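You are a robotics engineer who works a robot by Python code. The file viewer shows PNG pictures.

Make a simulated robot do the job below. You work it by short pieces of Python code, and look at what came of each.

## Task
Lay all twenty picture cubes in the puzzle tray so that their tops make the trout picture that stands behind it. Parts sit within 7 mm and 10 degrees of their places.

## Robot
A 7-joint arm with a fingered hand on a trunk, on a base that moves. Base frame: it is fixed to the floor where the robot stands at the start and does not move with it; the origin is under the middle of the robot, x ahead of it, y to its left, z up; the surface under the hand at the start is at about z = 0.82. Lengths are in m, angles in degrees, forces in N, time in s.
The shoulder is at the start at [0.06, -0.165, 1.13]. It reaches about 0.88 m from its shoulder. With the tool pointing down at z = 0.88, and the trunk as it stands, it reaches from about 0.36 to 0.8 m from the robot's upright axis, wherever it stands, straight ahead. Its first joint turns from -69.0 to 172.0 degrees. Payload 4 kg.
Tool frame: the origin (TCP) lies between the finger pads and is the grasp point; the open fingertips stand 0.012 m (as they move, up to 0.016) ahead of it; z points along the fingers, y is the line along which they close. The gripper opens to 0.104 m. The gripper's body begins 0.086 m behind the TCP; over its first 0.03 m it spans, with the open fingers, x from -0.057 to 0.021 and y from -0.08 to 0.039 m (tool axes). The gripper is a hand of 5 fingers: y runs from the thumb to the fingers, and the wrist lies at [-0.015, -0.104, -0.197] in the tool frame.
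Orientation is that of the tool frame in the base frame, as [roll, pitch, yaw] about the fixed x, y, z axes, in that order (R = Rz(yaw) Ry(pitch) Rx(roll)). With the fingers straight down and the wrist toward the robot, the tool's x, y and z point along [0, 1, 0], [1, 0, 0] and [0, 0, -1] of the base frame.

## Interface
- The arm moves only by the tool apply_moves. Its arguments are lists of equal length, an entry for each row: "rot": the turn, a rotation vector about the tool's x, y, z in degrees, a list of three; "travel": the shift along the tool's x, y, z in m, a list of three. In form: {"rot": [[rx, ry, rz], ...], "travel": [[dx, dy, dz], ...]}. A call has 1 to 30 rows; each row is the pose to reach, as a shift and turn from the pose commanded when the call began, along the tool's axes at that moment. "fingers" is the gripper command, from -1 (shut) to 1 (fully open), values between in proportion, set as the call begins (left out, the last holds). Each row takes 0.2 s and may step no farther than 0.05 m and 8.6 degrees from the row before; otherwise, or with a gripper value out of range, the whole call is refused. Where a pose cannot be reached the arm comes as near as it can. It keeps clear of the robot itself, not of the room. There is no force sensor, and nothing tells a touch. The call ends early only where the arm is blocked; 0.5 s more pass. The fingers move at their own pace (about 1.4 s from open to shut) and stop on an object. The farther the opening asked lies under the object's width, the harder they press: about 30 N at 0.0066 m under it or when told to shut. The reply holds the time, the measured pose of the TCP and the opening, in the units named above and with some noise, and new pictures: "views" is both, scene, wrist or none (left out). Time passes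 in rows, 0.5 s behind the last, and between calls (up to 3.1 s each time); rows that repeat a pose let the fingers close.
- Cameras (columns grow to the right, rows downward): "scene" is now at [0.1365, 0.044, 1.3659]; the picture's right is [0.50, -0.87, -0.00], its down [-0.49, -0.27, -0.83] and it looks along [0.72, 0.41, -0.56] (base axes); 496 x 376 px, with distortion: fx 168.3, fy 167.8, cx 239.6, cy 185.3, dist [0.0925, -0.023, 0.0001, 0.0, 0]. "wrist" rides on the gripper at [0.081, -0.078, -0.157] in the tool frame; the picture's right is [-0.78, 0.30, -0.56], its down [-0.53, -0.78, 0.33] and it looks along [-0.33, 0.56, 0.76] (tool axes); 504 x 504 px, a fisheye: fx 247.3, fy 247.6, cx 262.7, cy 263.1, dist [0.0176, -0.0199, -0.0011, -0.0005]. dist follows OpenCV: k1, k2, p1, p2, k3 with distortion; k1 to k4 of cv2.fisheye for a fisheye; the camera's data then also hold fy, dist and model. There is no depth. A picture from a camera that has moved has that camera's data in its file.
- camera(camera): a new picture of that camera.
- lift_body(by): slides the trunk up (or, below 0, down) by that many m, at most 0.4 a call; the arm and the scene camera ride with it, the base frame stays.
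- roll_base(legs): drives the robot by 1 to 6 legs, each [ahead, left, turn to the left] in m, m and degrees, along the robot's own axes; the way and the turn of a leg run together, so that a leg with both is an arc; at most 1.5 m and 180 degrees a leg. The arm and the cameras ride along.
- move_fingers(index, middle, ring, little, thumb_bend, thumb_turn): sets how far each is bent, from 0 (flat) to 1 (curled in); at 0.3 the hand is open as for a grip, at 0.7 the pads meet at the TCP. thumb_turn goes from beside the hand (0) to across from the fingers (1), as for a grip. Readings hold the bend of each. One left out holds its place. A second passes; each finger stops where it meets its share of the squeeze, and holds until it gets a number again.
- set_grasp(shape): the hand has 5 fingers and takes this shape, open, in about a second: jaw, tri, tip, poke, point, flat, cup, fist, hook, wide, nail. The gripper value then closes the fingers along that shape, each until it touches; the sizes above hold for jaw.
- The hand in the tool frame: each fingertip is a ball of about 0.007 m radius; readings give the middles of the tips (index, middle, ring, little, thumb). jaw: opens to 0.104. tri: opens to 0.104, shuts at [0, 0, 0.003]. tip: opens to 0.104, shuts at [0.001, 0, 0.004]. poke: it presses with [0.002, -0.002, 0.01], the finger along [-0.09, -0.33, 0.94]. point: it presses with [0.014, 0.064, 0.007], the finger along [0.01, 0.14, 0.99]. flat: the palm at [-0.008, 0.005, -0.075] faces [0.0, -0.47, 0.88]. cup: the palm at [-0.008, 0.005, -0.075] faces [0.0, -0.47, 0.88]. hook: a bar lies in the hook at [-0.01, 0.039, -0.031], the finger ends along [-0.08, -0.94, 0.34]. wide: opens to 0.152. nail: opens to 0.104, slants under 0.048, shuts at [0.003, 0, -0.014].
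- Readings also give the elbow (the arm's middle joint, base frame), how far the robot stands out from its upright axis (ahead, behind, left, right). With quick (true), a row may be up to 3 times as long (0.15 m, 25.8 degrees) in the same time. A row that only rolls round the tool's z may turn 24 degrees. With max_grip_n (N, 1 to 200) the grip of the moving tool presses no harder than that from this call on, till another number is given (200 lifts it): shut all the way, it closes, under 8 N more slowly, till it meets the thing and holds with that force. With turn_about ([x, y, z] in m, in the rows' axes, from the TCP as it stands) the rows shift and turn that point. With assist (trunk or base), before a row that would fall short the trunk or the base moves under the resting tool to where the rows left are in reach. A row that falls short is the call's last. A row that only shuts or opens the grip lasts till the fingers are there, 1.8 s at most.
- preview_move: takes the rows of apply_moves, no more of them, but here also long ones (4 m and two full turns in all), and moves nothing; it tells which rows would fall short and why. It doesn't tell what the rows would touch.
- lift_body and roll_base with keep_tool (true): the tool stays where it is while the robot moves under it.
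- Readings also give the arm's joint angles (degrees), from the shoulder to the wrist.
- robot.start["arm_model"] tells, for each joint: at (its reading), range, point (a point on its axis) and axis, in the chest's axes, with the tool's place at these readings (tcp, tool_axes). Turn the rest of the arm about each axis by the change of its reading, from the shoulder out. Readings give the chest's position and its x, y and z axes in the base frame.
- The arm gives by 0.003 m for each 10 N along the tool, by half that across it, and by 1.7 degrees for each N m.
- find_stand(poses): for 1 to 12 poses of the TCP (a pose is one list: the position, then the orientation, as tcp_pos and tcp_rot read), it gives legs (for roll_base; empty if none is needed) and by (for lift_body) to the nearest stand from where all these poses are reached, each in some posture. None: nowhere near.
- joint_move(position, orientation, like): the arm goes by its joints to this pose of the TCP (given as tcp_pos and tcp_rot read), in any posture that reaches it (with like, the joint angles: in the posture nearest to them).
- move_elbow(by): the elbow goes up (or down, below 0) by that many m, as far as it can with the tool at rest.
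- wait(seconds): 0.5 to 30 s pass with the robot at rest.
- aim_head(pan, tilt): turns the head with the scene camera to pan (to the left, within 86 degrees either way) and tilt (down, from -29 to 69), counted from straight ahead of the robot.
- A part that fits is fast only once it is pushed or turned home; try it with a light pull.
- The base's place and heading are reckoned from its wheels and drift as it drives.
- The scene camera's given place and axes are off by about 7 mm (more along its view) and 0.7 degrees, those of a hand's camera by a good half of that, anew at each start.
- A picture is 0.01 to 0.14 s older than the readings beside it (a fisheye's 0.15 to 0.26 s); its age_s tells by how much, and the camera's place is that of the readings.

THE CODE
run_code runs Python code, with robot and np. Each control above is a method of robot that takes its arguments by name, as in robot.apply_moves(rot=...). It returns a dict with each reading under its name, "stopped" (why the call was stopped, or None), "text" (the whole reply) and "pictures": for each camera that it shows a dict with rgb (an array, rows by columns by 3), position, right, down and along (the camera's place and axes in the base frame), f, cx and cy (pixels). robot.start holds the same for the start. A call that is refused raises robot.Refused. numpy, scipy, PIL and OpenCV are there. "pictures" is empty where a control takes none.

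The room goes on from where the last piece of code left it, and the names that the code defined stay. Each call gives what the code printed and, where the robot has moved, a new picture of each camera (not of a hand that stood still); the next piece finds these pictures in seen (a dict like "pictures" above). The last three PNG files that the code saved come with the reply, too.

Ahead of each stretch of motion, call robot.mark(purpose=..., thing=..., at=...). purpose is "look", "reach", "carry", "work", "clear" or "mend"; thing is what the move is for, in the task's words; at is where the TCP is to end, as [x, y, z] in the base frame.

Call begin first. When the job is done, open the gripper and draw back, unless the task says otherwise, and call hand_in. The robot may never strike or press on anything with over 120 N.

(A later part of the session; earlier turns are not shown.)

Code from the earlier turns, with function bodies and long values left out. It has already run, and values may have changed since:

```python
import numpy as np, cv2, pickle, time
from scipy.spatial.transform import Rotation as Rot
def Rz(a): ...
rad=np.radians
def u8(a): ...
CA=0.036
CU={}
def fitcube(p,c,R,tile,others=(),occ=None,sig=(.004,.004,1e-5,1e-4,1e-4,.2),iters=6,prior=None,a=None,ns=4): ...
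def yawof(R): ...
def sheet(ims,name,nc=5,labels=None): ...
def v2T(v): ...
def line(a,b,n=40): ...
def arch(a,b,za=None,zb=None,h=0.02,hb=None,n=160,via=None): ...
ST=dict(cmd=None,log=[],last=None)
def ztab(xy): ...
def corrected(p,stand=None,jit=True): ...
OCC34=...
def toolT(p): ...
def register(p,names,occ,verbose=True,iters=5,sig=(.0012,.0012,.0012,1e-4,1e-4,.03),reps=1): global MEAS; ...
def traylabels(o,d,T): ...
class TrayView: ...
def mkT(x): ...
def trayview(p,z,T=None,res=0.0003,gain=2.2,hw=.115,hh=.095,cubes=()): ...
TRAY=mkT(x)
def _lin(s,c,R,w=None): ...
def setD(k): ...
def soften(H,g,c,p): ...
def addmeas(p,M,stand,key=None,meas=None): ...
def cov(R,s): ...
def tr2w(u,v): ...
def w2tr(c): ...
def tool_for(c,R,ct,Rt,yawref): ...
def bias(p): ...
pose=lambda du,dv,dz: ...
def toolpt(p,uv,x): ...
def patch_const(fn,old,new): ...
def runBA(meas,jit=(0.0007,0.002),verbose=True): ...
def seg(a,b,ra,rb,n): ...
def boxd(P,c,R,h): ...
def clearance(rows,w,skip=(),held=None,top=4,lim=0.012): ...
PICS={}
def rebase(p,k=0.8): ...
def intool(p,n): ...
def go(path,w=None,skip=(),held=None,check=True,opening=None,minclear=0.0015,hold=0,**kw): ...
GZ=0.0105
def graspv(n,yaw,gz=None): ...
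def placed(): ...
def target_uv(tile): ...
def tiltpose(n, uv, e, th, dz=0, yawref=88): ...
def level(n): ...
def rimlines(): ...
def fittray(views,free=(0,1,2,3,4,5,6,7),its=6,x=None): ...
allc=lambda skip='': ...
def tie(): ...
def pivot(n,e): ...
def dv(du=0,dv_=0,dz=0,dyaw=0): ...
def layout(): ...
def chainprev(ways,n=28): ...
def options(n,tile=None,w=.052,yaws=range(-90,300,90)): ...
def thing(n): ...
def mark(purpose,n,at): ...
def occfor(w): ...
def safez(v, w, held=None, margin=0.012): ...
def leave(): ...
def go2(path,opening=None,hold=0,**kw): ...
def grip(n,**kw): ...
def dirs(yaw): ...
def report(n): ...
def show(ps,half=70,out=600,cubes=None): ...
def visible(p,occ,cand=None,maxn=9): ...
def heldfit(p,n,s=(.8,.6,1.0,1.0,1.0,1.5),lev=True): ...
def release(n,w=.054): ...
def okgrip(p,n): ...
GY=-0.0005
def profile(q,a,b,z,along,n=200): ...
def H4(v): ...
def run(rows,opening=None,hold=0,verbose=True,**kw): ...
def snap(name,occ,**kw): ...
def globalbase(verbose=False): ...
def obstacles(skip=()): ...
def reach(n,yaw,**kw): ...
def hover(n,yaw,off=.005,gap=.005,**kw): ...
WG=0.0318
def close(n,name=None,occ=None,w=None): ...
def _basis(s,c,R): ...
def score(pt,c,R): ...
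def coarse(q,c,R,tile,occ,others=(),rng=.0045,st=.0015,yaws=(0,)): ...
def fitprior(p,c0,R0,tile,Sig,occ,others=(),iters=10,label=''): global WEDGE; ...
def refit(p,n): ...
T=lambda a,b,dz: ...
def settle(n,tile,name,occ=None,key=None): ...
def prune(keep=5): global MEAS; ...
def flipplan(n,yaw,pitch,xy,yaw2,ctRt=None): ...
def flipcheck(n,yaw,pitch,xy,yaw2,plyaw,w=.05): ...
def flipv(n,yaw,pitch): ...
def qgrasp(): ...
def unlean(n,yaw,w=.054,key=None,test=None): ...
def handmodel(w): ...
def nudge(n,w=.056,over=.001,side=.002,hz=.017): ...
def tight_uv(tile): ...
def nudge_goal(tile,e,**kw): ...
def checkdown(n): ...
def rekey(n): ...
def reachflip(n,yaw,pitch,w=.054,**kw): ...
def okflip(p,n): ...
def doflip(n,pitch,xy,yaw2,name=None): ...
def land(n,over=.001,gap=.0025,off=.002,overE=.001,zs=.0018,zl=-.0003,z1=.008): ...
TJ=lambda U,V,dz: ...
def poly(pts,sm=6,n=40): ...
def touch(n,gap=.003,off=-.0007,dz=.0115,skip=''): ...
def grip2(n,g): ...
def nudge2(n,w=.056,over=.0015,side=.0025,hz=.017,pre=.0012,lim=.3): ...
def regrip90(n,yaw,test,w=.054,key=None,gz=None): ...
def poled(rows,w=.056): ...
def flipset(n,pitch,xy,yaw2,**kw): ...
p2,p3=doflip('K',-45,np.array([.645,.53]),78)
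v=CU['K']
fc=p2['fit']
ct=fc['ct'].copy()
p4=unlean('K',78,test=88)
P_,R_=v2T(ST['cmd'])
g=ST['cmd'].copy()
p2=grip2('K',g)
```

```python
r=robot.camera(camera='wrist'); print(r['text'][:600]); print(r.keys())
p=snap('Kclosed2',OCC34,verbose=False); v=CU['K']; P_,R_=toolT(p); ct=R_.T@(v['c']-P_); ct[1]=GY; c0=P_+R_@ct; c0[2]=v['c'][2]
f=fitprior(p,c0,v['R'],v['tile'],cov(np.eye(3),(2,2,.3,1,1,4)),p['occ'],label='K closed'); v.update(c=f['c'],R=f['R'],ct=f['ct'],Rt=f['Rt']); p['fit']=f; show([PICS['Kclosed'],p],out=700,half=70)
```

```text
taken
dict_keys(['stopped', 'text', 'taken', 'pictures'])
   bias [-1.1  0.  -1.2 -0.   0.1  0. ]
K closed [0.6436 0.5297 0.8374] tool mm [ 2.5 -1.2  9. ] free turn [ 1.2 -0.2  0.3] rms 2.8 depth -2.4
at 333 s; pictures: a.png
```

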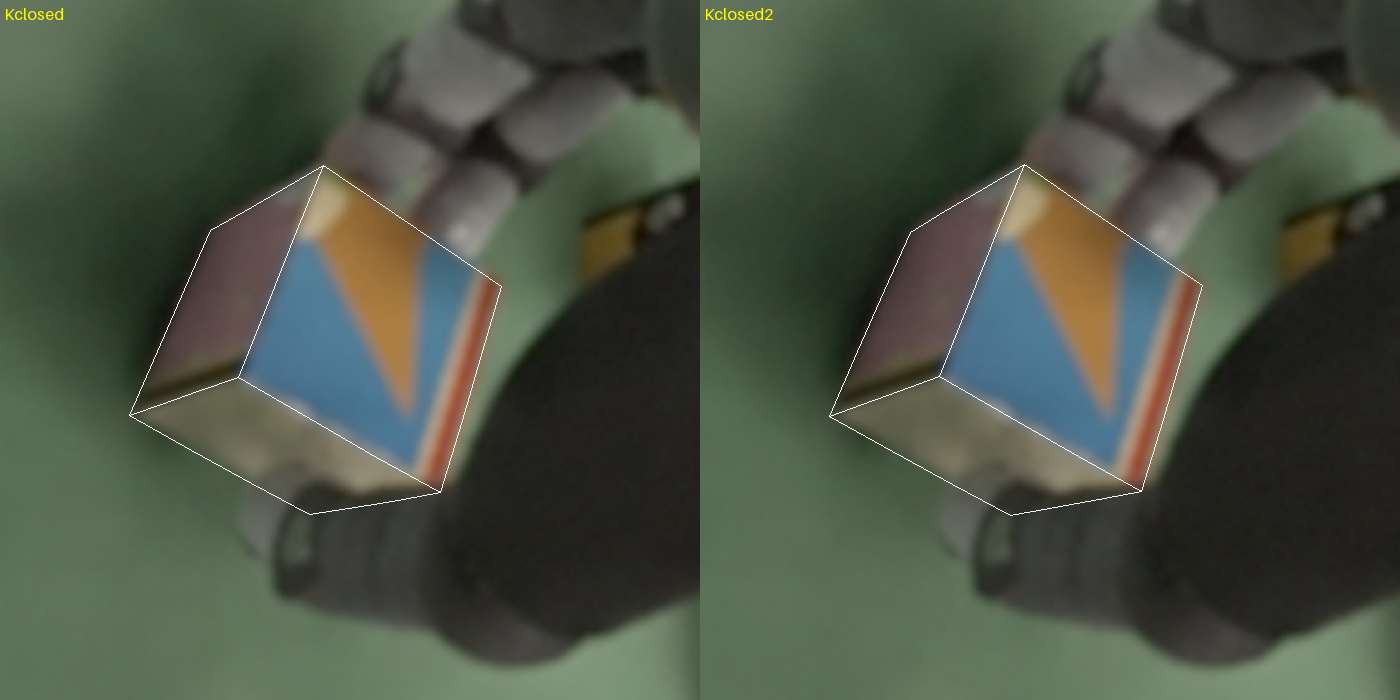

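```python
p2=grip('K'); assert abs(CU['K']['ct'][2]-GZ)<.004 and ST['last']['gripper_width']<.0352
p3=hover('K',88,dz=.0145); print(list(p3['M'])); layout(); show([p2,p3],out=700,half=90)
```

```text
t334.1 n1 err [-2.3 -0.1  0.8] [0.1 0.  0.1] w 0.0343 q [ -4  13 -15 117 -20 -90  56] el [0.34 0.3  0.96]
   bias [-1.  -0.6 -0.5  0.   0.1  0.1]
K closed [0.6454 0.5287 0.8374] tool mm [2.5 0.5 9.7] free turn [-0.2 -0.2 -0.8] rms 3.2 depth -3.5
   tips [[8.8, 22.9, 4.1], [-9.1, 22.6, 4.2], [-0.3, -25.8, 2.9]]
clear [('cube-A', 5.0, 59, ''), ('cube-L', 5.1, 52, ''), ('cube-rim', 9.2, 59, ''), ('cube-R', 9.2, 59, '')]
t337.2 n13 err [-0.2 -0.7  0.1] [ 0.1 -0.1  0.2] w 0.0325 q [ 23  30   9  78  22 -97  18] el [0.5  0.28 1.03]
   bias [-0.2 -0.8 -0.5 -0.  -0.2  0.2]
K [0.808  0.373  0.8642] tool mm [ 2.3  0.1 10. ] free turn [1.6 1.1 0.2] rms 3.7 depth -1.2
   flat place - target mm [ 6.   4.3 13.9]
['O', 'Q', 'L', 'A', 'E', 'C', 'N', 'F', 'P']
   J  0.7  1.6 -0.9 | T  0.6  2.0 -0.9 | N  0.8  1.8 -0.4 | P  0.7  2.4 -0.8 |                 
   B  0.4  0.1 -0.5 | E  0.3 -0.3  0.1 | O  0.5 -0.3 -0.2 | L  0.4 -0.2  0.4 |                 
   M  0.1  1.0 -0.5 | C  0.5 -0.1 -0.2 | Q  0.9 -0.1 -0.4 | A  0.9 -0.4  0.0 |                 
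   D -0.0 -0.0 -0.3 | I  0.2 -0.0 -0.1 | F  0.3 -0.4 -0.1 | S  0.3 -0.4 -0.1 | R  0.4 -0.9 -0.0
at 337 s; pictures: scene, wrist, a.png
```

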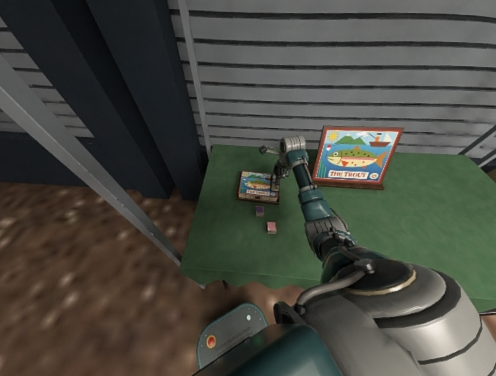

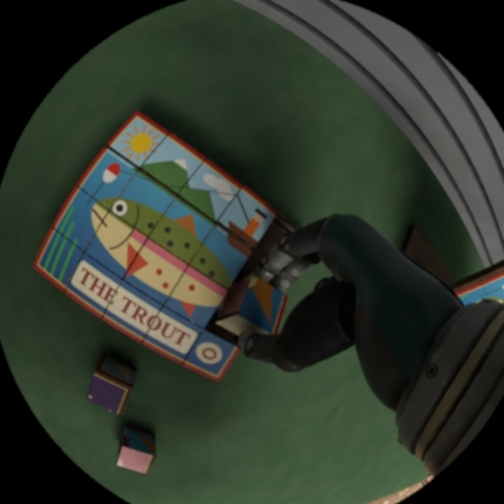

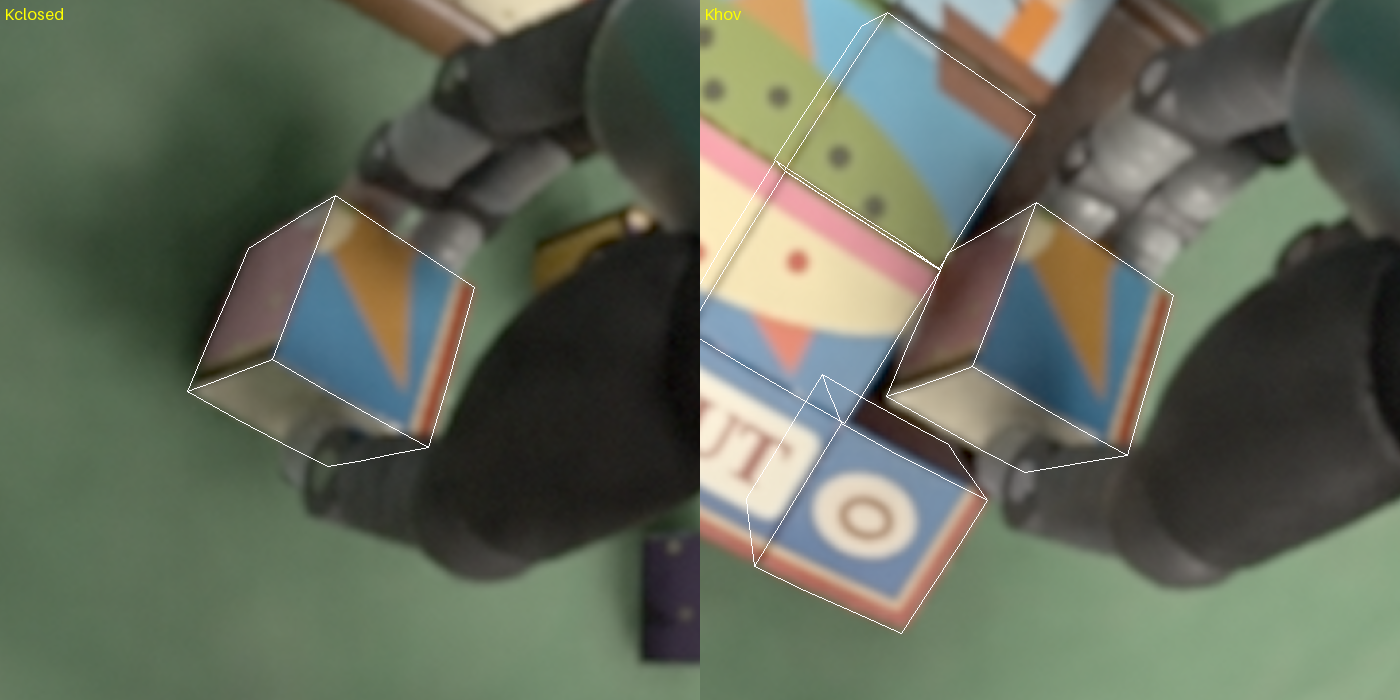

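```python
pt_=touch('K',off=-.0002); v=CU['K']; d_=pivot('K',v['e'])[:2]-tight_uv(v['tile']); print(d_*1e3)
assert -d_@v['sl']<.0016 and np.abs(pt_['fit']['dev']).max()<5
p4=land('K',off=.0002,over=0,z1=.0095); print(checkdown('K'),clearance([ST['cmd']],.034),clearance([ST['cmd']],.056)); show([pt_,p4],out=700,half=90)
```

```text
t338.5 n3 err [-0.1 -0.6  0.5] [ 0.1  0.1 -0.1] w 0.0319 q [ 23  30   8  78  21 -97  18] el [0.5  0.28 1.03]
   bias [-0.3 -0.8 -0.  -0.2  0.  -0.2]
K [0.8074 0.3795 0.8623] tool mm [2.6 0.4 9.2] free turn [-0.7  0.5 -0.8] rms 4.0 depth -2.1
   flat place - target mm [-0.4  3.5 12. ]
   seen OQECLANFT
[0.1455 3.5118]
t340.2 n6 err [-0.1  0.1  0. ] [ 0.2  0.3 -0.2] w 0.0313 q [ 22  29   8  77  20 -95  19] el [0.5  0.28 1.03]
   bias [-0.2  0.4 -0.2 -0.2  0.1 -0.1]
K [0.805  0.3796 0.8503] tool mm [ 1.9 -1.   9.3] free turn [4.3 1.4 1.1] rms 4.0 depth -3.2
   flat place - target mm [0.2 1.1 0.1]
True [('P', 1.6, 0, (9, 35, -25)), ('L', 2.0, 0, (9, 31, -12)), ('R', 5.5, 0, (0, -25, 3)), ('rim', 7.4, 0, (-9, 24, 4))] [('P', 1.3, 0, (9, 42, -26)), ('L', 2.8, 0, (9, 40, -13)), ('R', 3.4, 0, (0, -35, 3)), ('rim', 4.4, 0, (-9, 35, 4))]
at 340 s; pictures: scene, wrist, a.png
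```

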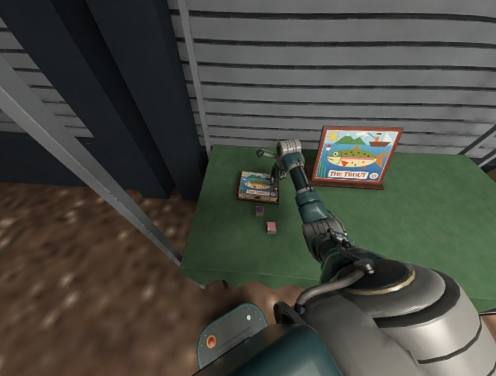

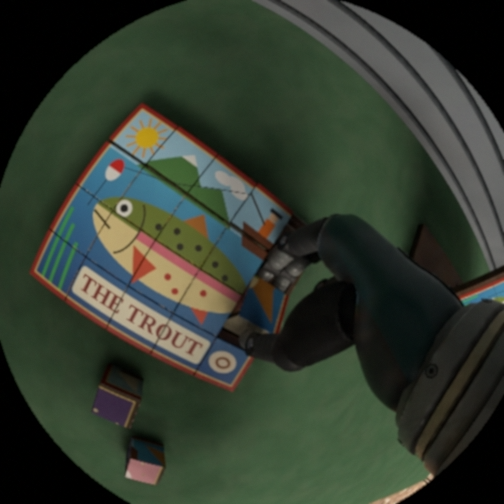

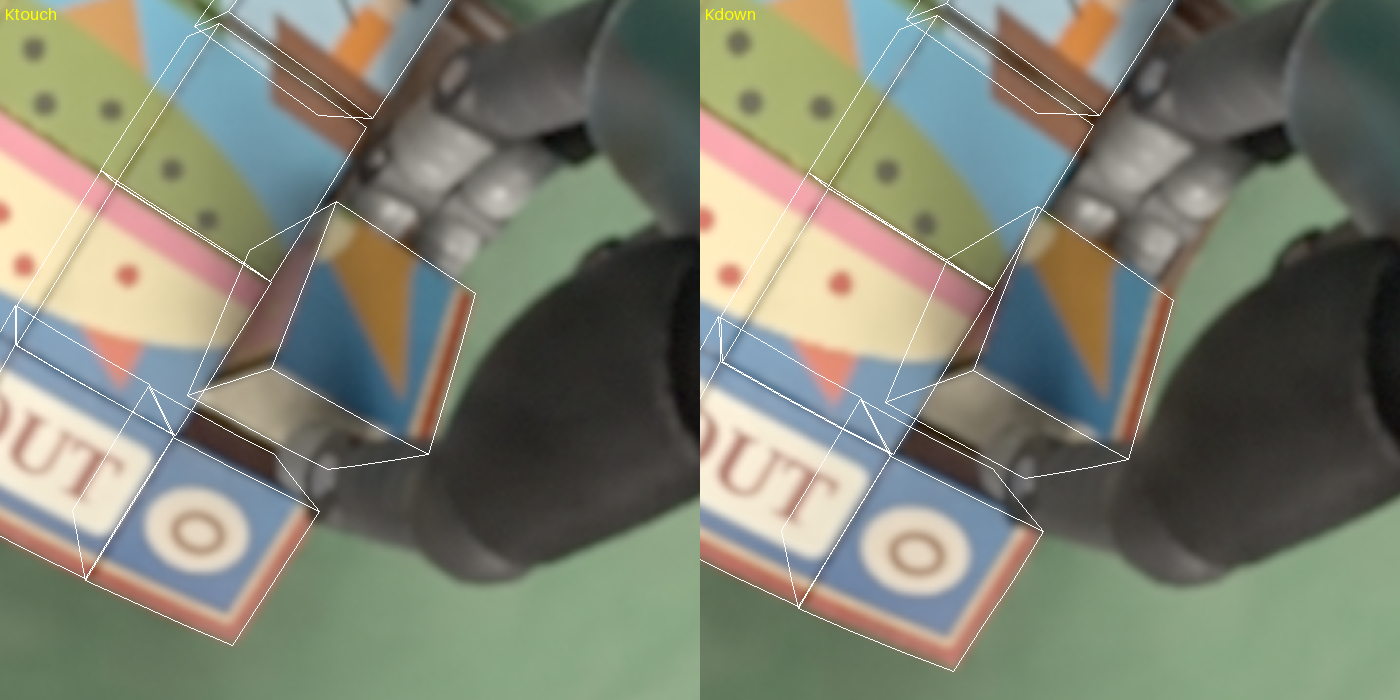

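```python
p5=nudge2('K',over=.002,side=.001,pre=.0007); show([p5],out=800,half=100)
for yaw,pit,xy,y2 in [(185,-45,(.62,.30),130),(185,-45,(.66,.28),110),(185,-45,(.60,.36),150),(5,45,(.62,.30),60),(5,45,(.60,.33),40)]:
    try: flipcheck('H',yaw,pit,np.array(xy),y2,88,w=.056)
    except Exception as e: print('x',e)
```

```text
nudge [-23.1   0.7   4.7] [('P', 2.0, 0, (9, 42, -26)), ('L', 2.9, 5, (9, 40, -13)), ('R', 3.4, 0, (0, -35, 3)), ('rim', 3.7, 0, (-9, 35, 4))]
t343.4 n8 err [0.6 0.1 0.9] [ 0.   0.2 -0.1] w 0.057 q [ 18  29   9  84  21 -98  20] el [0.48 0.27 1.02]
   bias [ 1.1  1.  -0.4  0.   0.1 -0.1] rms 3.1 vis 0.61 seen QCFOAIESLK
   J  0.8  1.5 -1.0 | T  0.7  1.9 -0.8 | N  0.8  1.6 -0.6 | P  0.7  2.3 -0.8 |                 
   B  0.5  0.1 -0.5 | E  0.4 -0.1  0.1 | O  0.5 -0.2 -0.2 | L  0.4 -0.2 -0.0 |                 
   M  0.1  1.0 -0.5 | C  0.5 -0.1 -0.2 | Q  0.7 -0.1 -0.4 | A  0.5 -0.3 -0.1 | K  0.6 -0.8 -0.4
   D -0.0 -0.0 -0.3 | I  0.3 -0.1 -0.1 | F  0.4 -0.3 -0.1 | S  0.2 -0.5 -0.1 | R  0.4 -0.9 -0.0
H [  0.615   0.396   0.845 180.    -45.    184.523] 
 pick [('G', -5.0, 7, (-44, 19, -57)), ('table', 9.2, 7, (-9, 35, 4)), ('H', 10.1, 5, (0, -35, 3)), ('R', 17.6, 7, (-36, -20, -105))] 
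 set [('table', 9.4, 0, (8, 34, 4))]
 place [  0.846   0.378   0.859 208.      0.     87.55 ] every row is in reach
H [  0.615   0.396   0.845 180.    -45.    184.523] 
 pick [('G', -5.0, 7, (-44, 19, -57)), ('table', 9.2, 7, (-9, 35, 4)), ('H', 10.1, 5, (0, -35, 3)), ('R', 17.6, 7, (-36, -20, -105))] 
 set [('table', 9.4, 0, (8, 34, 4))]
 place [  0.846   0.378   0.859 208.      0.     87.55 ] every row is in reach
H [  0.615   0.396   0.845 180.    -45.    184.523] 
 pick [('G', -5.0, 7, (-44, 19, -57)), ('table', 9.2, 7, (-9, 35, 4)), ('H', 10.1, 5, (0, -35, 3)), ('R', 17.6, 7, (-36, -20, -105))] 
 set [('table', 9.4, 0, (8, 34, 4))]
 place [  0.846   0.378   0.859 208.      0.     87.55 ] every row is in reach
H [  0.615   0.395   0.845 180.     45.      4.523] 
 pick [('table', 9.4, 7, (8, 35, 4)), ('H', 10.1, 5, (0, -35, 3)), ('G', 13.7, 7, (0, -41, -52)), ('C', 14.5, 7, (86, -87, -169)), ('I', 15.0, 7, (86, -87, -169))] 
 set [('table', 9.2, 0, (-9, 34, 4))]
 place [  0.845   0.378   0.86  152.      0.    267.55 ] would fall short: row 14, 15, 27, 28 (row 14: joint 3, 7 at its end (1 is at the shoulder); short by 0.051 m and 11.0 degrees; no clear posture reaches the last pose from here; it does with the base 0.2 m ahead and 0.0 to the left and the trunk moved by -0.15; with assist the robot looks for a place
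H [  0.615   0.395   0.845 180.     45.      4.523] 
 pick [('table', 9.4, 7, (8, 35, 4)), ('H', 10.1, 5, (0, -35, 3)), ('G', 13.7, 7, (0, -41, -52)), ('C', 14.5, 7, (86, -87, -169)), ('I', 15.0, 7, (86, -87, -169))] 
 set [('table', 9.2, 0, (-9, 34, 4))]
 place [  0.845   0.378   0.86  152.      0.    267.55 ] would fall short: row 25, 26, 27, 28 (row 25: joint 7 at its end (1 is at the shoulder); short by 0.032 m and 29.0 degrees; no clear posture reaches the last pose from here; it does with the base 0.2 m ahead and 0.0 to the left and the trunk moved by -0.15; with assist the robot looks for a place fr
at 343 s; pictures: scene, wrist, a.png
```

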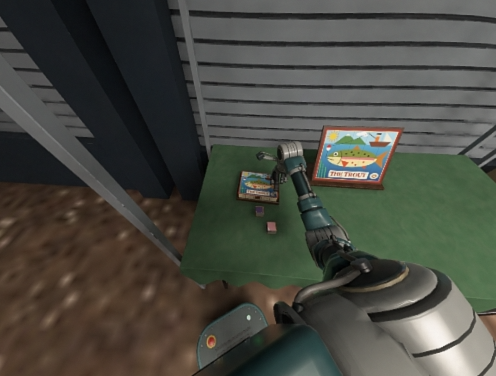

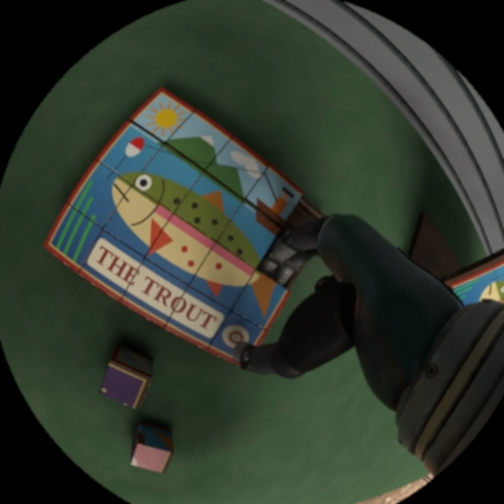

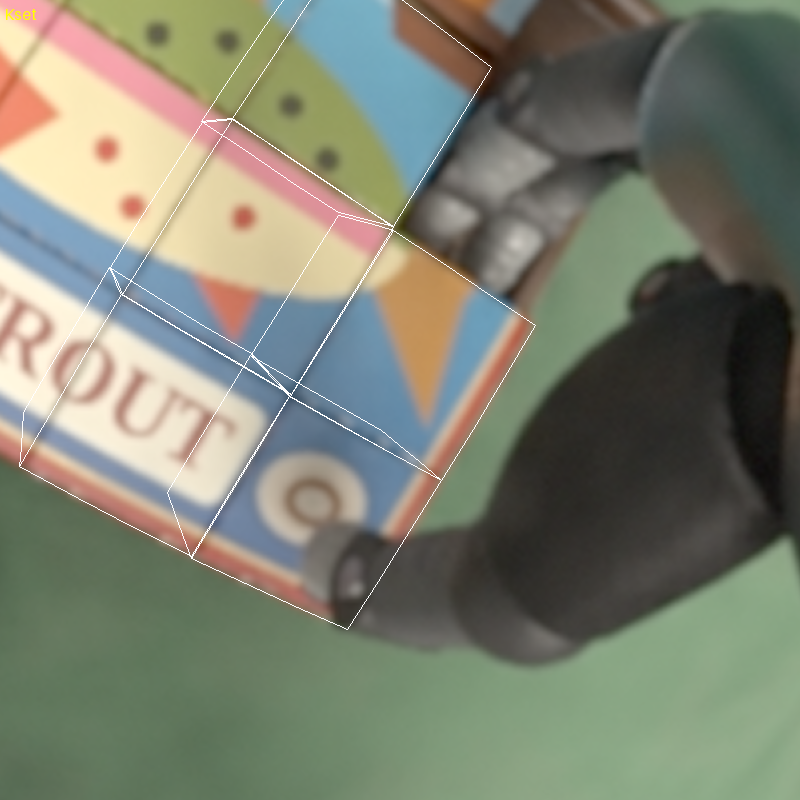

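```python
for pit in (-45,-40,-35,-30):
    g=flipv('H',185,pit); print(pit,clearance(line(g+[0,0,.04,0,0,0],g,8),.054,lim=.025,top=5))
for yaw,pit in ((183,-45),(183,-35),(3,45),(3,40)):
    g=flipv('G',yaw,pit); print('G',yaw,pit,clearance(line(g+[0,0,.04,0,0,0],g,8),.054,lim=.025,top=6))
for yaw,pit,xy,y2,pl in [(3,45,(.66,.28),60,-2),(3,45,(.66,.28),90,178),(3,45,(.66,.54),20,-2),(3,45,(.68,.26),110,-2)]:
    try: flipcheck('G',yaw,pit,np.array(xy),y2,pl,w=.056)
    except Exception as e: print('x',e)
```

```text
-45 [('G', -5.0, 7, (-44, 19, -57)), ('H', 9.2, 5, (0, -34, 3)), ('table', 9.2, 7, (-9, 34, 4)), ('R', 17.6, 7, (-36, -20, -105)), ('S', 20.7, 7, (-36, 10, -95))]
-40 [('G', -3.8, 7, (-44, 20, -44)), ('H', 9.2, 5, (0, -34, 3)), ('table', 10.2, 7, (-9, 34, 4))]
-35 [('G', -3.5, 7, (-44, 20, -44)), ('H', 9.2, 5, (0, -34, 3)), ('table', 11.2, 7, (-9, 34, 4))]
-30 [('G', -0.0, 7, (-44, 20, -44)), ('H', 9.2, 5, (0, -34, 3)), ('table', 12.1, 7, (-9, 34, 4))]
G 183 -45 [('F', -16.0, 7, (-44, 19, -57)), ('I', -5.4, 7, (-45, 18, -71)), ('S', -3.2, 6, (-44, -7, -56)), ('Q', -1.6, 7, (-46, 18, -85)), ('C', -0.3, 7, (-46, 18, -85)), ('rim', 1.0, 7, (-44, -4, -40))]
G 183 -35 [('F', -11.9, 7, (-44, 20, -44)), ('I', -3.0, 7, (-44, 20, -44)), ('S', -2.7, 6, (-44, -4, -40)), ('G', 9.2, 5, (0, -34, 3)), ('table', 11.2, 7, (-9, 34, 4)), ('rim', 11.8, 7, (-44, -4, -40))]
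G 3 45 [('S', 5.2, 7, (10, 37, -54)), ('R', 6.6, 7, (10, 37, -54)), ('G', 9.2, 5, (0, -34, 3)), ('table', 9.4, 7, (8, 34, 4)), ('I', 13.3, 7, (0, -41, -52)), ('J', 14.5, 7, (86, -87, -169))]
G 3 40 [('G', 9.2, 5, (0, -34, 3)), ('table', 10.4, 7, (8, 34, 4)), ('S', 10.9, 7, (10, 37, -54)), ('R', 11.4, 7, (9, 41, -39)), ('I', 18.7, 7, (0, -41, -52)), ('F', 20.7, 7, (0, -41, -52))]
G [  0.687   0.443   0.845 180.     45.      1.807] 
 pick [('S', 5.3, 7, (10, 37, -54)), ('R', 6.5, 7, (10, 37, -54)), ('table', 9.4, 7, (8, 35, 4)), ('G', 10.1, 5, (0, -35, 3)), ('I', 13.3, 7, (0, -41, -52))] 
 set [('table', 9.1, 0, (-9, 34, 4))]
 place [  0.866   0.362   0.86  152.      0.    177.55 ] would fall short: row 14, 15, 26, 27, 28 (row 14: joint 3, 7 at its end (1 is at the shoulder); short by 0.046 m and 9.0 degrees; the last pose is in reach with the trunk moved by -0.05 m; with assist the robot looks for a place from which the rows are in reach)
G [  0.687   0.443   0.845 180.     45.      1.807] 
 pick [('S', 5.3, 7, (10, 37, -54)), ('R', 6.5, 7, (10, 37, -54)), ('table', 9.4, 7, (8, 35, 4)), ('G', 10.1, 5, (0, -35, 3)), ('I', 13.3, 7, (0, -41, -52))] 
 set [('table', 9.1, 0, (-9, 34, 4))]
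 place [  0.866   0.362   0.86  152.      0.    177.55 ] would fall short: row 14, 15, 25, 28 (row 14: joint 3, 7 at its end (1 is at the shoulder); short by 0.042 m and 10.0 degrees; the last pose is in reach with the trunk moved by -0.05 m; with assist the robot looks for a place from which the rows are in reach)
G [  0.687   0.443   0.845 180.     45.      1.807] 
 pick [('S', 5.3, 7, (10, 37, -54)), ('R', 6.5, 7, (10, 37, -54)), ('table', 9.4, 7, (8, 35, 4)), ('G', 10.1, 5, (0, -35, 3)), ('I', 13.3, 7, (0, -41, -52))] 
 set [('table', 9.3, 0, (-9, 34, 4))]
 place [  0.866   0.362   0.86  152.      0.    177.55 ] would fall short: row 12, 13, 14, 15, 16, 17, 18, 27, 28 (row 12: joint 6, 7 at its end (1 is at the shoulder); short by 0.016 m and 15.0 degrees; the last pose is in reach with the trunk moved by -0.05 m; with assist the robot looks for a place from which the rows are in reach)
G [  0.687   0.443   0.845 180.     45.      1.807] 
 pick [('S', 5.3, 7, (10, 37, -54)), ('R', 6.5, 7, (10, 37, -54)), ('table', 9.4, 7, (8, 35, 4)), ('G', 10.1, 5, (0, -35, 3)), ('I', 13.3, 7, (0, -41, -52))] 
 set [('table', 9.1, 0, (-9, 34, 4))]
 place [  0.866   0.362   0.86  152.      0.    177.55 ] would fall short: row 28 (row 28: the arm is stretched; short by 0.008 m and 1.0 degrees; the last pose is in reach with the trunk moved by -0.05 m; with assist the robot looks for a place from which the rows are in reach)
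at 343 s; pictures: scene, wrist
```

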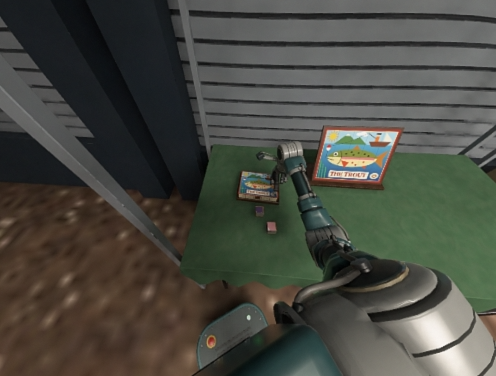

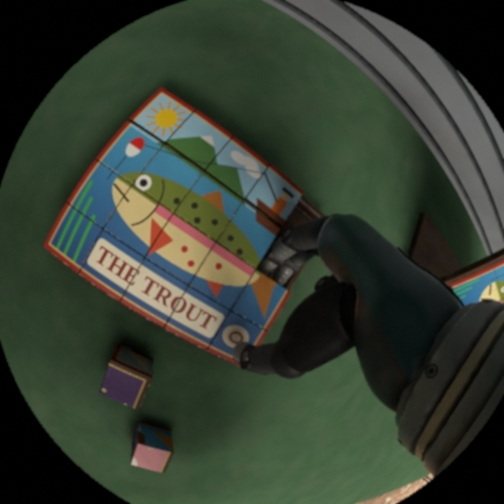

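```python
for xy,y2 in [((.66,.25),130),((.66,.26),145),((.64,.25),160)]:
    g,s,rg,c,Rc,held=flipplan('G',2,40,np.array(xy),y2); pp=arch(g,s,za=safez(g,.034,held,-.012),zb=s[2]+.012,h=.012,hb=.024)
    h=flipv('H',185,-45); print(xy,y2,clearance(pp[::4],.034,skip='G',held=held,lim=.06,top=6),chainprev([g,s,h])[:200])
ims=[trayview(PICS[k],TRAY['zr'],gain=2.0,cubes=[(CU[n]['c'],CU[n]['R']) for n in placed().values()],res=.00015,hw=.115,hh=.095).crop((1000,0,1533,533)) for k in ['Jpush','Lset','Lhov','Ndown','Jopen2','Tset']]
sheet(ims,'a.png',nc=3,labels=['Jpush','Lset','Lhov','Ndown','Jopen2','Tset'])
```

```text
(0.66, 0.25) 130 [('table', 9.1, 59, (-44, -4, -40)), ('S', 10.6, 0, (10, 34, -53)), ('R', 12.6, 0, (10, 34, -53)), ('I', 18.6, 0, (0, -38, -52)), ('F', 19.6, 0, (0, -38, -52)), ('rim', 24.4, 0, (9, 35, -25))] every row is in reach
(0.66, 0.26) 145 [('table', 9.1, 59, (-44, -4, -40)), ('S', 10.6, 0, (10, 34, -53)), ('R', 12.6, 0, (10, 34, -53)), ('I', 18.6, 0, (0, -38, -52)), ('F', 19.6, 0, (0, -38, -52)), ('rim', 24.4, 0, (9, 35, -25))] every row is in reach
(0.64, 0.25) 160 [('table', 9.1, 59, (-44, -4, -40)), ('S', 10.6, 0, (10, 34, -53)), ('R', 12.6, 0, (10, 34, -53)), ('I', 18.6, 0, (0, -38, -52)), ('F', 19.6, 0, (0, -38, -52)), ('cube-H', 23.8, 25, '')] every row is in reach
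at 343 s; pictures: scene, wrist, a.png
```

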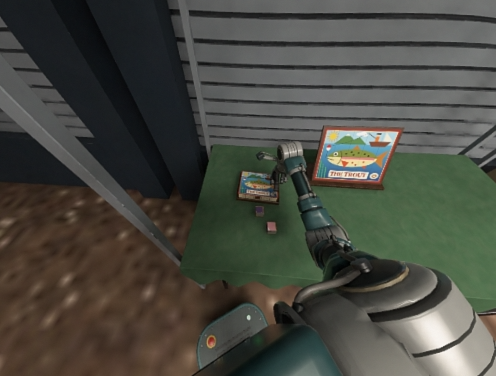

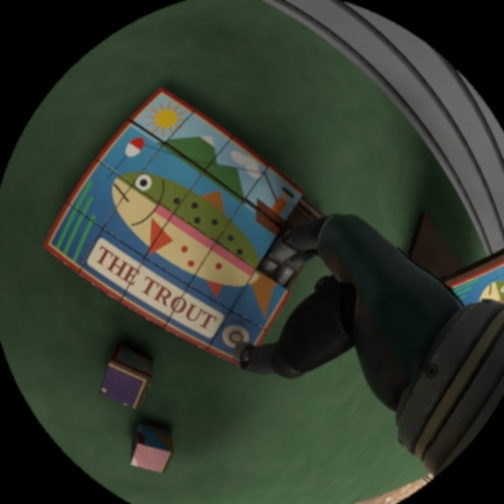

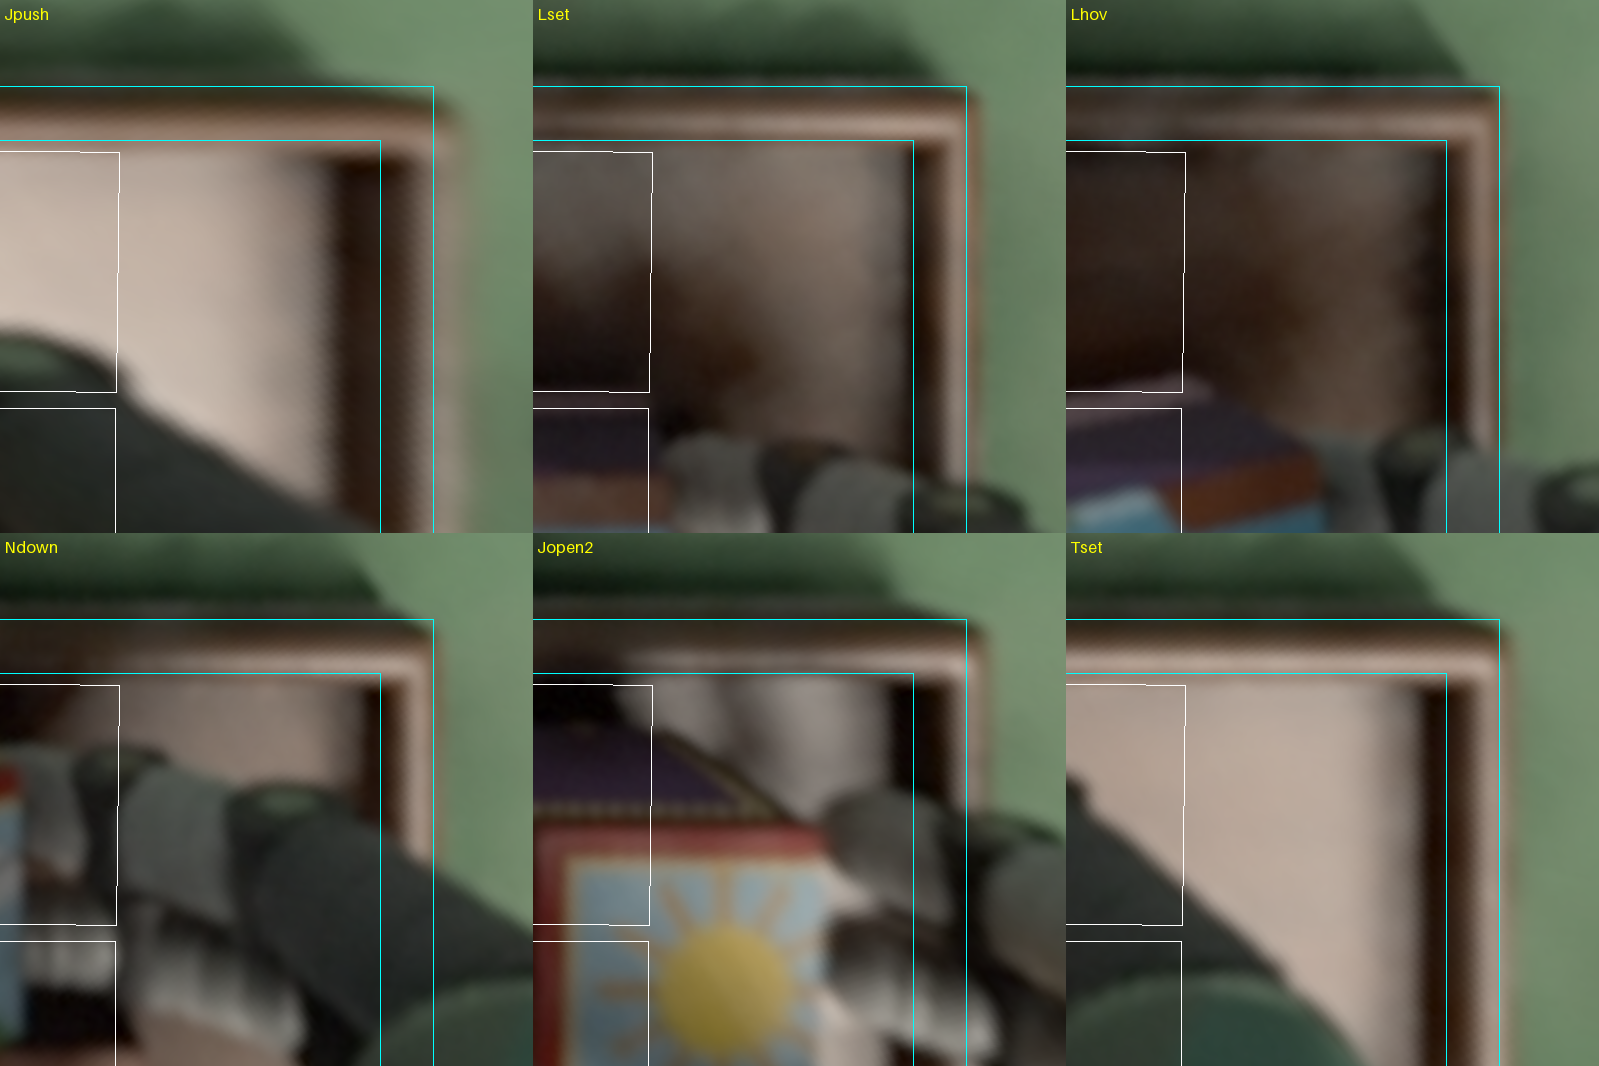

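```python
p1=reachflip('G',2,40,w=.056,h=.03); print(okflip(p1,'G')); show([p1],out=700,half=80)
```

```text
clear [('L', 4.1, 0, (9, 40, -13)), ('K', 4.4, 0, (8, 35, 4)), ('G', 10.1, 55, (0, -35, 3)), ('A', 10.2, 0, (8, 35, 4))]
t347.7 n18 err [-1.5 -1.1  0.4] [-0.1  0.2 -0.3] w 0.0564 q [  70   35 -109   59   95 -108  130] el [0.63 0.34 1.18]
   bias [-2.  -0.3  0.8 -0.2  0.  -0.2]
G in tool [ 2.2 -0.8 10.1] yaw -0.2 seen EMC
True
at 348 s; pictures: scene, wrist, a.png
```

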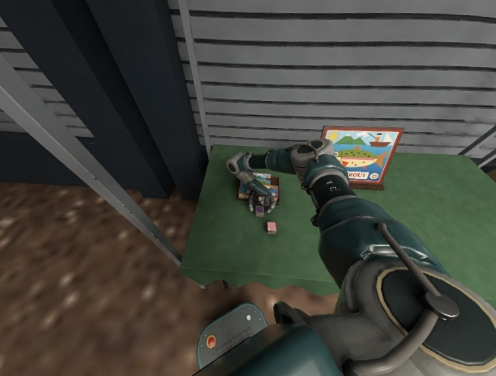

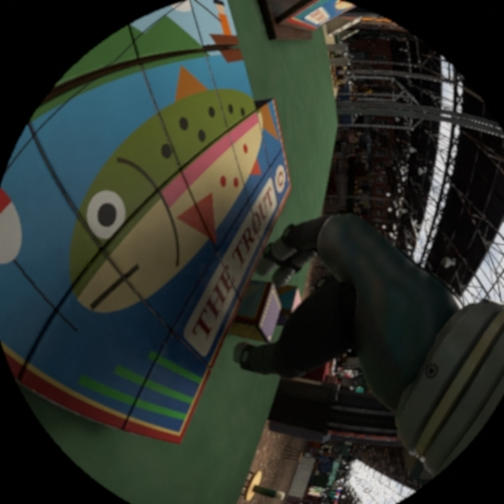

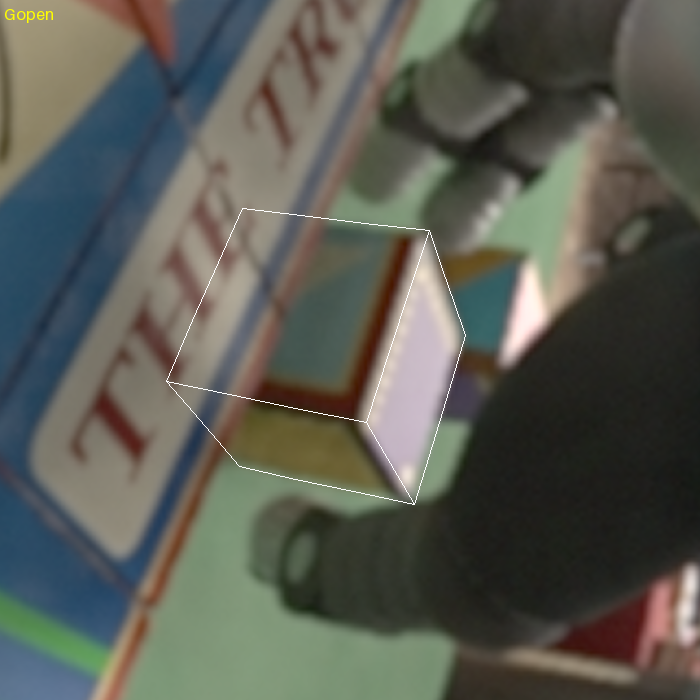

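```python
n='G'; v=CU[n]; ct0,Rt0=intool(p1,n)
r=run([ST['cmd']],opening=WG,max_grip_n=12); ST['w']=.034; v['held']=True; print(np.round(np.array(r['fingertips'])[[0,1,4]]*1e3,1).tolist())
p2=snap('Gclosed',OCC34,verbose=False); P_,R_=toolT(p2); ct=R_.T@(v['c']-P_); ct[1]=.0003; c0=P_+R_@ct
ot=[(u['c'],u['R']) for m,u in CU.items() if m!=n]; q=corrected(p2)
f=fitcube(q,c0,v['R'],v['tile'],ot,occ=OCC34,sig=(.002,.002,.0002,.002,.002,.05),iters=8); p2['fit']=f
ct1=R_.T@(f['c']-P_); print(ct*1e3,ct1*1e3,f['rms'],f['vis']); show([p2],out=700,half=80)
assert r['gripper_width']<.0352 and np.linalg.norm(ct1-ct)<.004
v.update(ct=(ct+ct1)/2,Rt=Rt0); globalbase(); path,s,rg,c,Rc,cl=flipset(n,40,np.array([.66,.26]),145); assert all(c_[1]>1.5 for c_ in cl)
mark('work',n,s); r=go2(path)
p3=snap('Gflip',OCC34,verbose=False); f=heldfit(p3,n,lev=False,s=(1.5,1,1.5,2,2,2)); print(np.round(Rot.from_matrix(f['R']).as_euler('xyz',degrees=True),1),np.round((f['c']-c)*1e3,1)); rebase(p3,.7); show([p2,p3],out=700,half=80)
```

```text
t349.2 n1 err [ 0.1 -1.  -0.2] [ 0.   0.2 -0.1] w 0.0335 q [  70   35 -109   59   95 -108  130] el [0.63 0.34 1.19]
[[7.9, 23.5, 3.9], [-7.9, 22.9, 3.2], [-0.5, -22.6, 2.9]]
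   bias [ 0.4 -0.3 -1.2 -0.   0.   0. ]
[0.7005 0.3    9.6255] [0.6586 1.7999 9.6443] 1.4718215590243586 0.44108940201302543
set [  0.6658   0.2547   0.8431 180.2244 -49.983  144.8281] [('table', 7.9, 58, (-9, 24, 4))]
t355.1 n27 err [-0.4 -1.   0.3] [-0.2 -0.   0.2] w 0.0319 q [  56   72 -124   52   12   77   96] el [0.54 0.13 1.21]
   bias [ 0.1 -0.2 -0.1 -0.3 -0.   0.3]
G [0.659  0.2595 0.8369] tool mm [ 0.9  0.2 10.4] free turn [ 0.8  0.2 -0. ] rms 4.1 depth -0.7
[  -0.2   -0.2 -124.2] [-1.  -0.5  0. ]
at 355 s; pictures: scene, wrist, a.png
```

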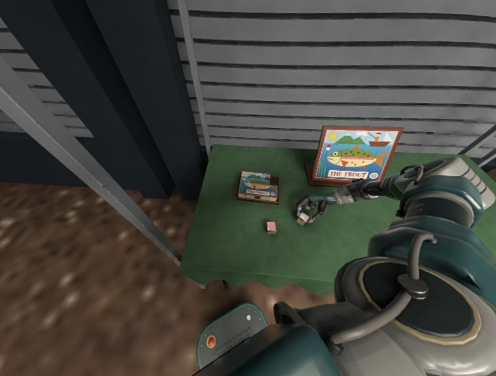

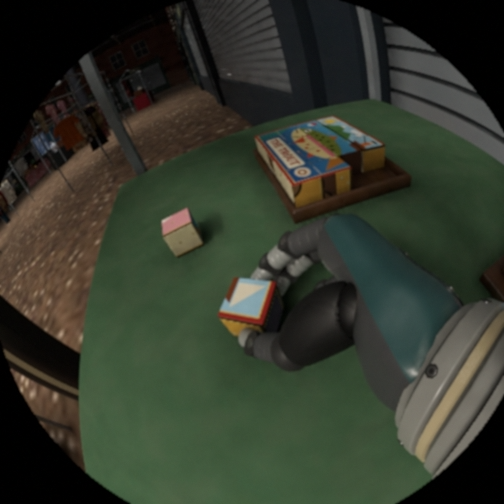

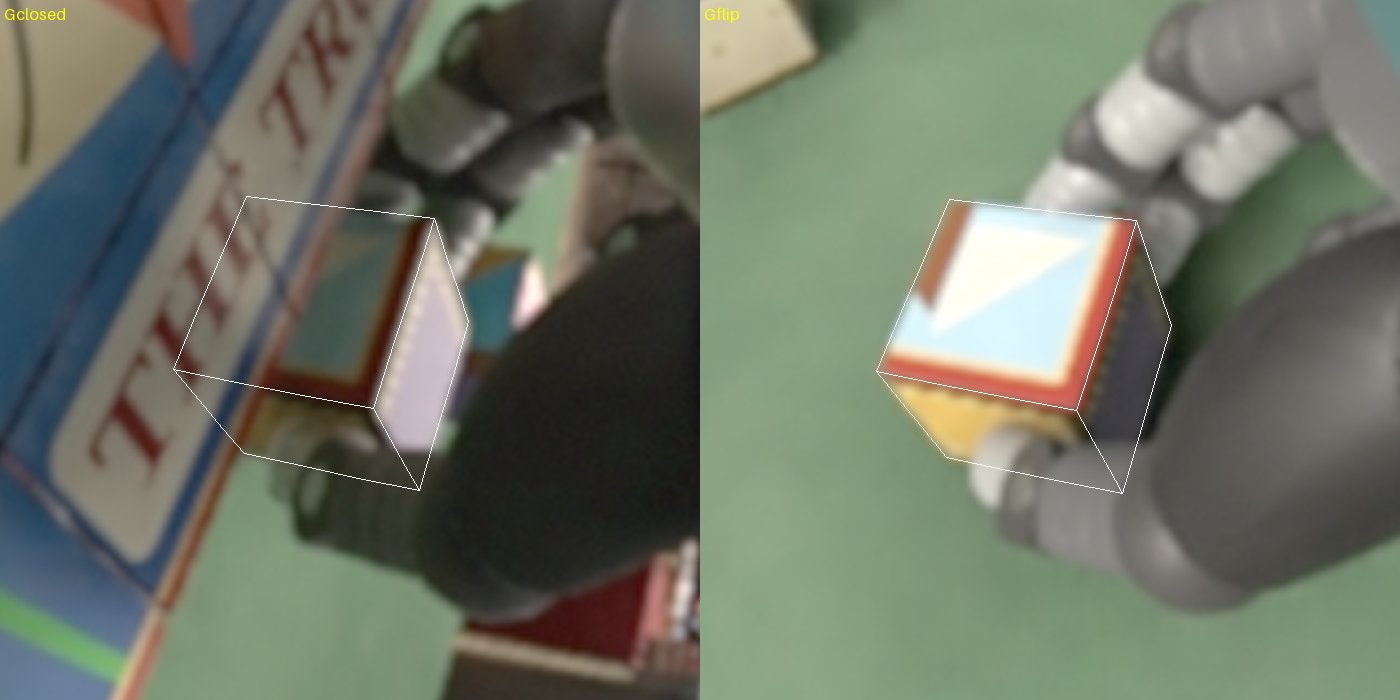

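```python
v=CU['G']; v.update(c=np.r_[v['c'][:2],ztab(v['c'])+CA/2],R=Rz(rad(yawof(v['R']))),Rb=np.eye(3),key='G2',held=False); ST['back']=None
print(ST['last']['text'][:900])
for xy,y2 in [((.63,.40),120),((.64,.42),100),((.65,.40),140),((.66,.44),90)]:
    flipcheck('H',185,-45,np.array(xy),y2,88,w=.056)
```

```text
t: 355.1
tcp_pos: [0.6654, 0.2537, 0.8434]
tcp_rot: [180.0, -50.0, 145.0]
gripper_width: 0.0319
shape: tri
bend: [0.58, 0.58, 0.99, 1.0, 0.57, 1.0]
fingertips: [[0.0097, 0.0228, 0.0041], [-0.0085, 0.0224, 0.0037], [-0.0248, -0.0059, -0.0616], [-0.0364, -0.0073, -0.0669], [0.0015, -0.0257, 0.003]]
joint angles: [56.1, 72.1, -124.0, 51.8, 11.5, 76.6, 96.2]
elbow: [0.5428, 0.134, 1.2146]
joints allow a turn about the tool's z of: [50.0, -20.0]
trunk travel left (down, up): [-0.787, 0.123]
robot x, y, heading: [0.1726, 0.4782, 30.0]
stands out: [0.39, 0.24, 0.24, 0.682]
chest position: [0.1744, 0.4735, 1.2903]
chest axes: [[0.8666, 0.4991, -0.0011], [-0.4991, 0.8666, 0.0043], [0.0031, -0.0032, 1.0]]
head pan, tilt: [-25.0, 52.0]
H [  0.615   0.396   0.844 180.    -45.    184.519] 
 pick [('table', 9.2, 7, (-9, 35, 4)), ('H', 10.1, 5, (0, -35, 3)), ('R', 17.6, 7, (-36, -20, -105))] 
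 set [('table', 9.4, 0, (8, 34, 4))]
 place [  0.846   0.378   0.859 208.      0.     87.55 ] would fall short: row 13, 14, 15, 16, 17, 18, 21, 26, 27, 28 (row 13: joint 1 at its end (1 is at the shoulder); short by 0.006 m and 21.0 degrees; another posture of the arm reaches the last pose; with assist the robot looks for a place from which the rows are in reach)
H [  0.615   0.396   0.844 180.    -45.    184.519] 
 pick [('table', 9.2, 7, (-9, 35, 4)), ('H', 10.1, 5, (0, -35, 3)), ('R', 17.6, 7, (-36, -20, -105))] 
 set [('table', 9.4, 0, (8, 34, 4))]
 place [  0.846   0.378   0.859 208.      0.     87.55 ] would fall short: row 12, 13, 14, 15, 16, 17, 18, 19, 21, 27, 28 (row 12: joint 1, 2 at its end (1 is at the shoulder); short by 0.002 m and 6.0 degrees; another posture of the arm reaches the last pose; with assist the robot looks for a place from which the rows are in reach)
H [  0.615   0.396   0.844 180.    -45.    184.519] 
 pick [('table', 9.2, 7, (-9, 35, 4)), ('H', 10.1, 5, (0, -35, 3)), ('R', 17.6, 7, (-36, -20, -105))] 
 set [('table', 9.4, 0, (8, 34, 4))]
 place [  0.846   0.378   0.859 208.      0.     87.55 ] would fall short: row 13, 14, 15, 16, 17, 26, 27, 28 (row 13: the arm would meet the robot's body; short by 0.003 m and 8.0 degrees; another posture of the arm reaches the last pose; with assist the robot looks for a place from which the rows are in reach)
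H [  0.615   0.396   0.844 180.    -45.    184.519] 
 pick [('table', 9.2, 7, (-9, 35, 4)), ('H', 10.1, 5, (0, -35, 3)), ('R', 17.6, 7, (-36, -20, -105))] 
 set [('table', 9.4, 0, (8, 34, 4))]
 place [  0.846   0.378   0.859 208.      0.     87.55 ] would fall short: row 12, 13, 14, 15, 16, 17, 18, 19, 21, 27, 28 (row 12: joint 1, 2 at its end (1 is at the shoulder); short by 0.004 m and 7.0 degrees; another posture of the arm reaches the last pose; with assist the robot looks for a place from which the rows are in reach)
at 355 s; pictures: scene, wrist
```

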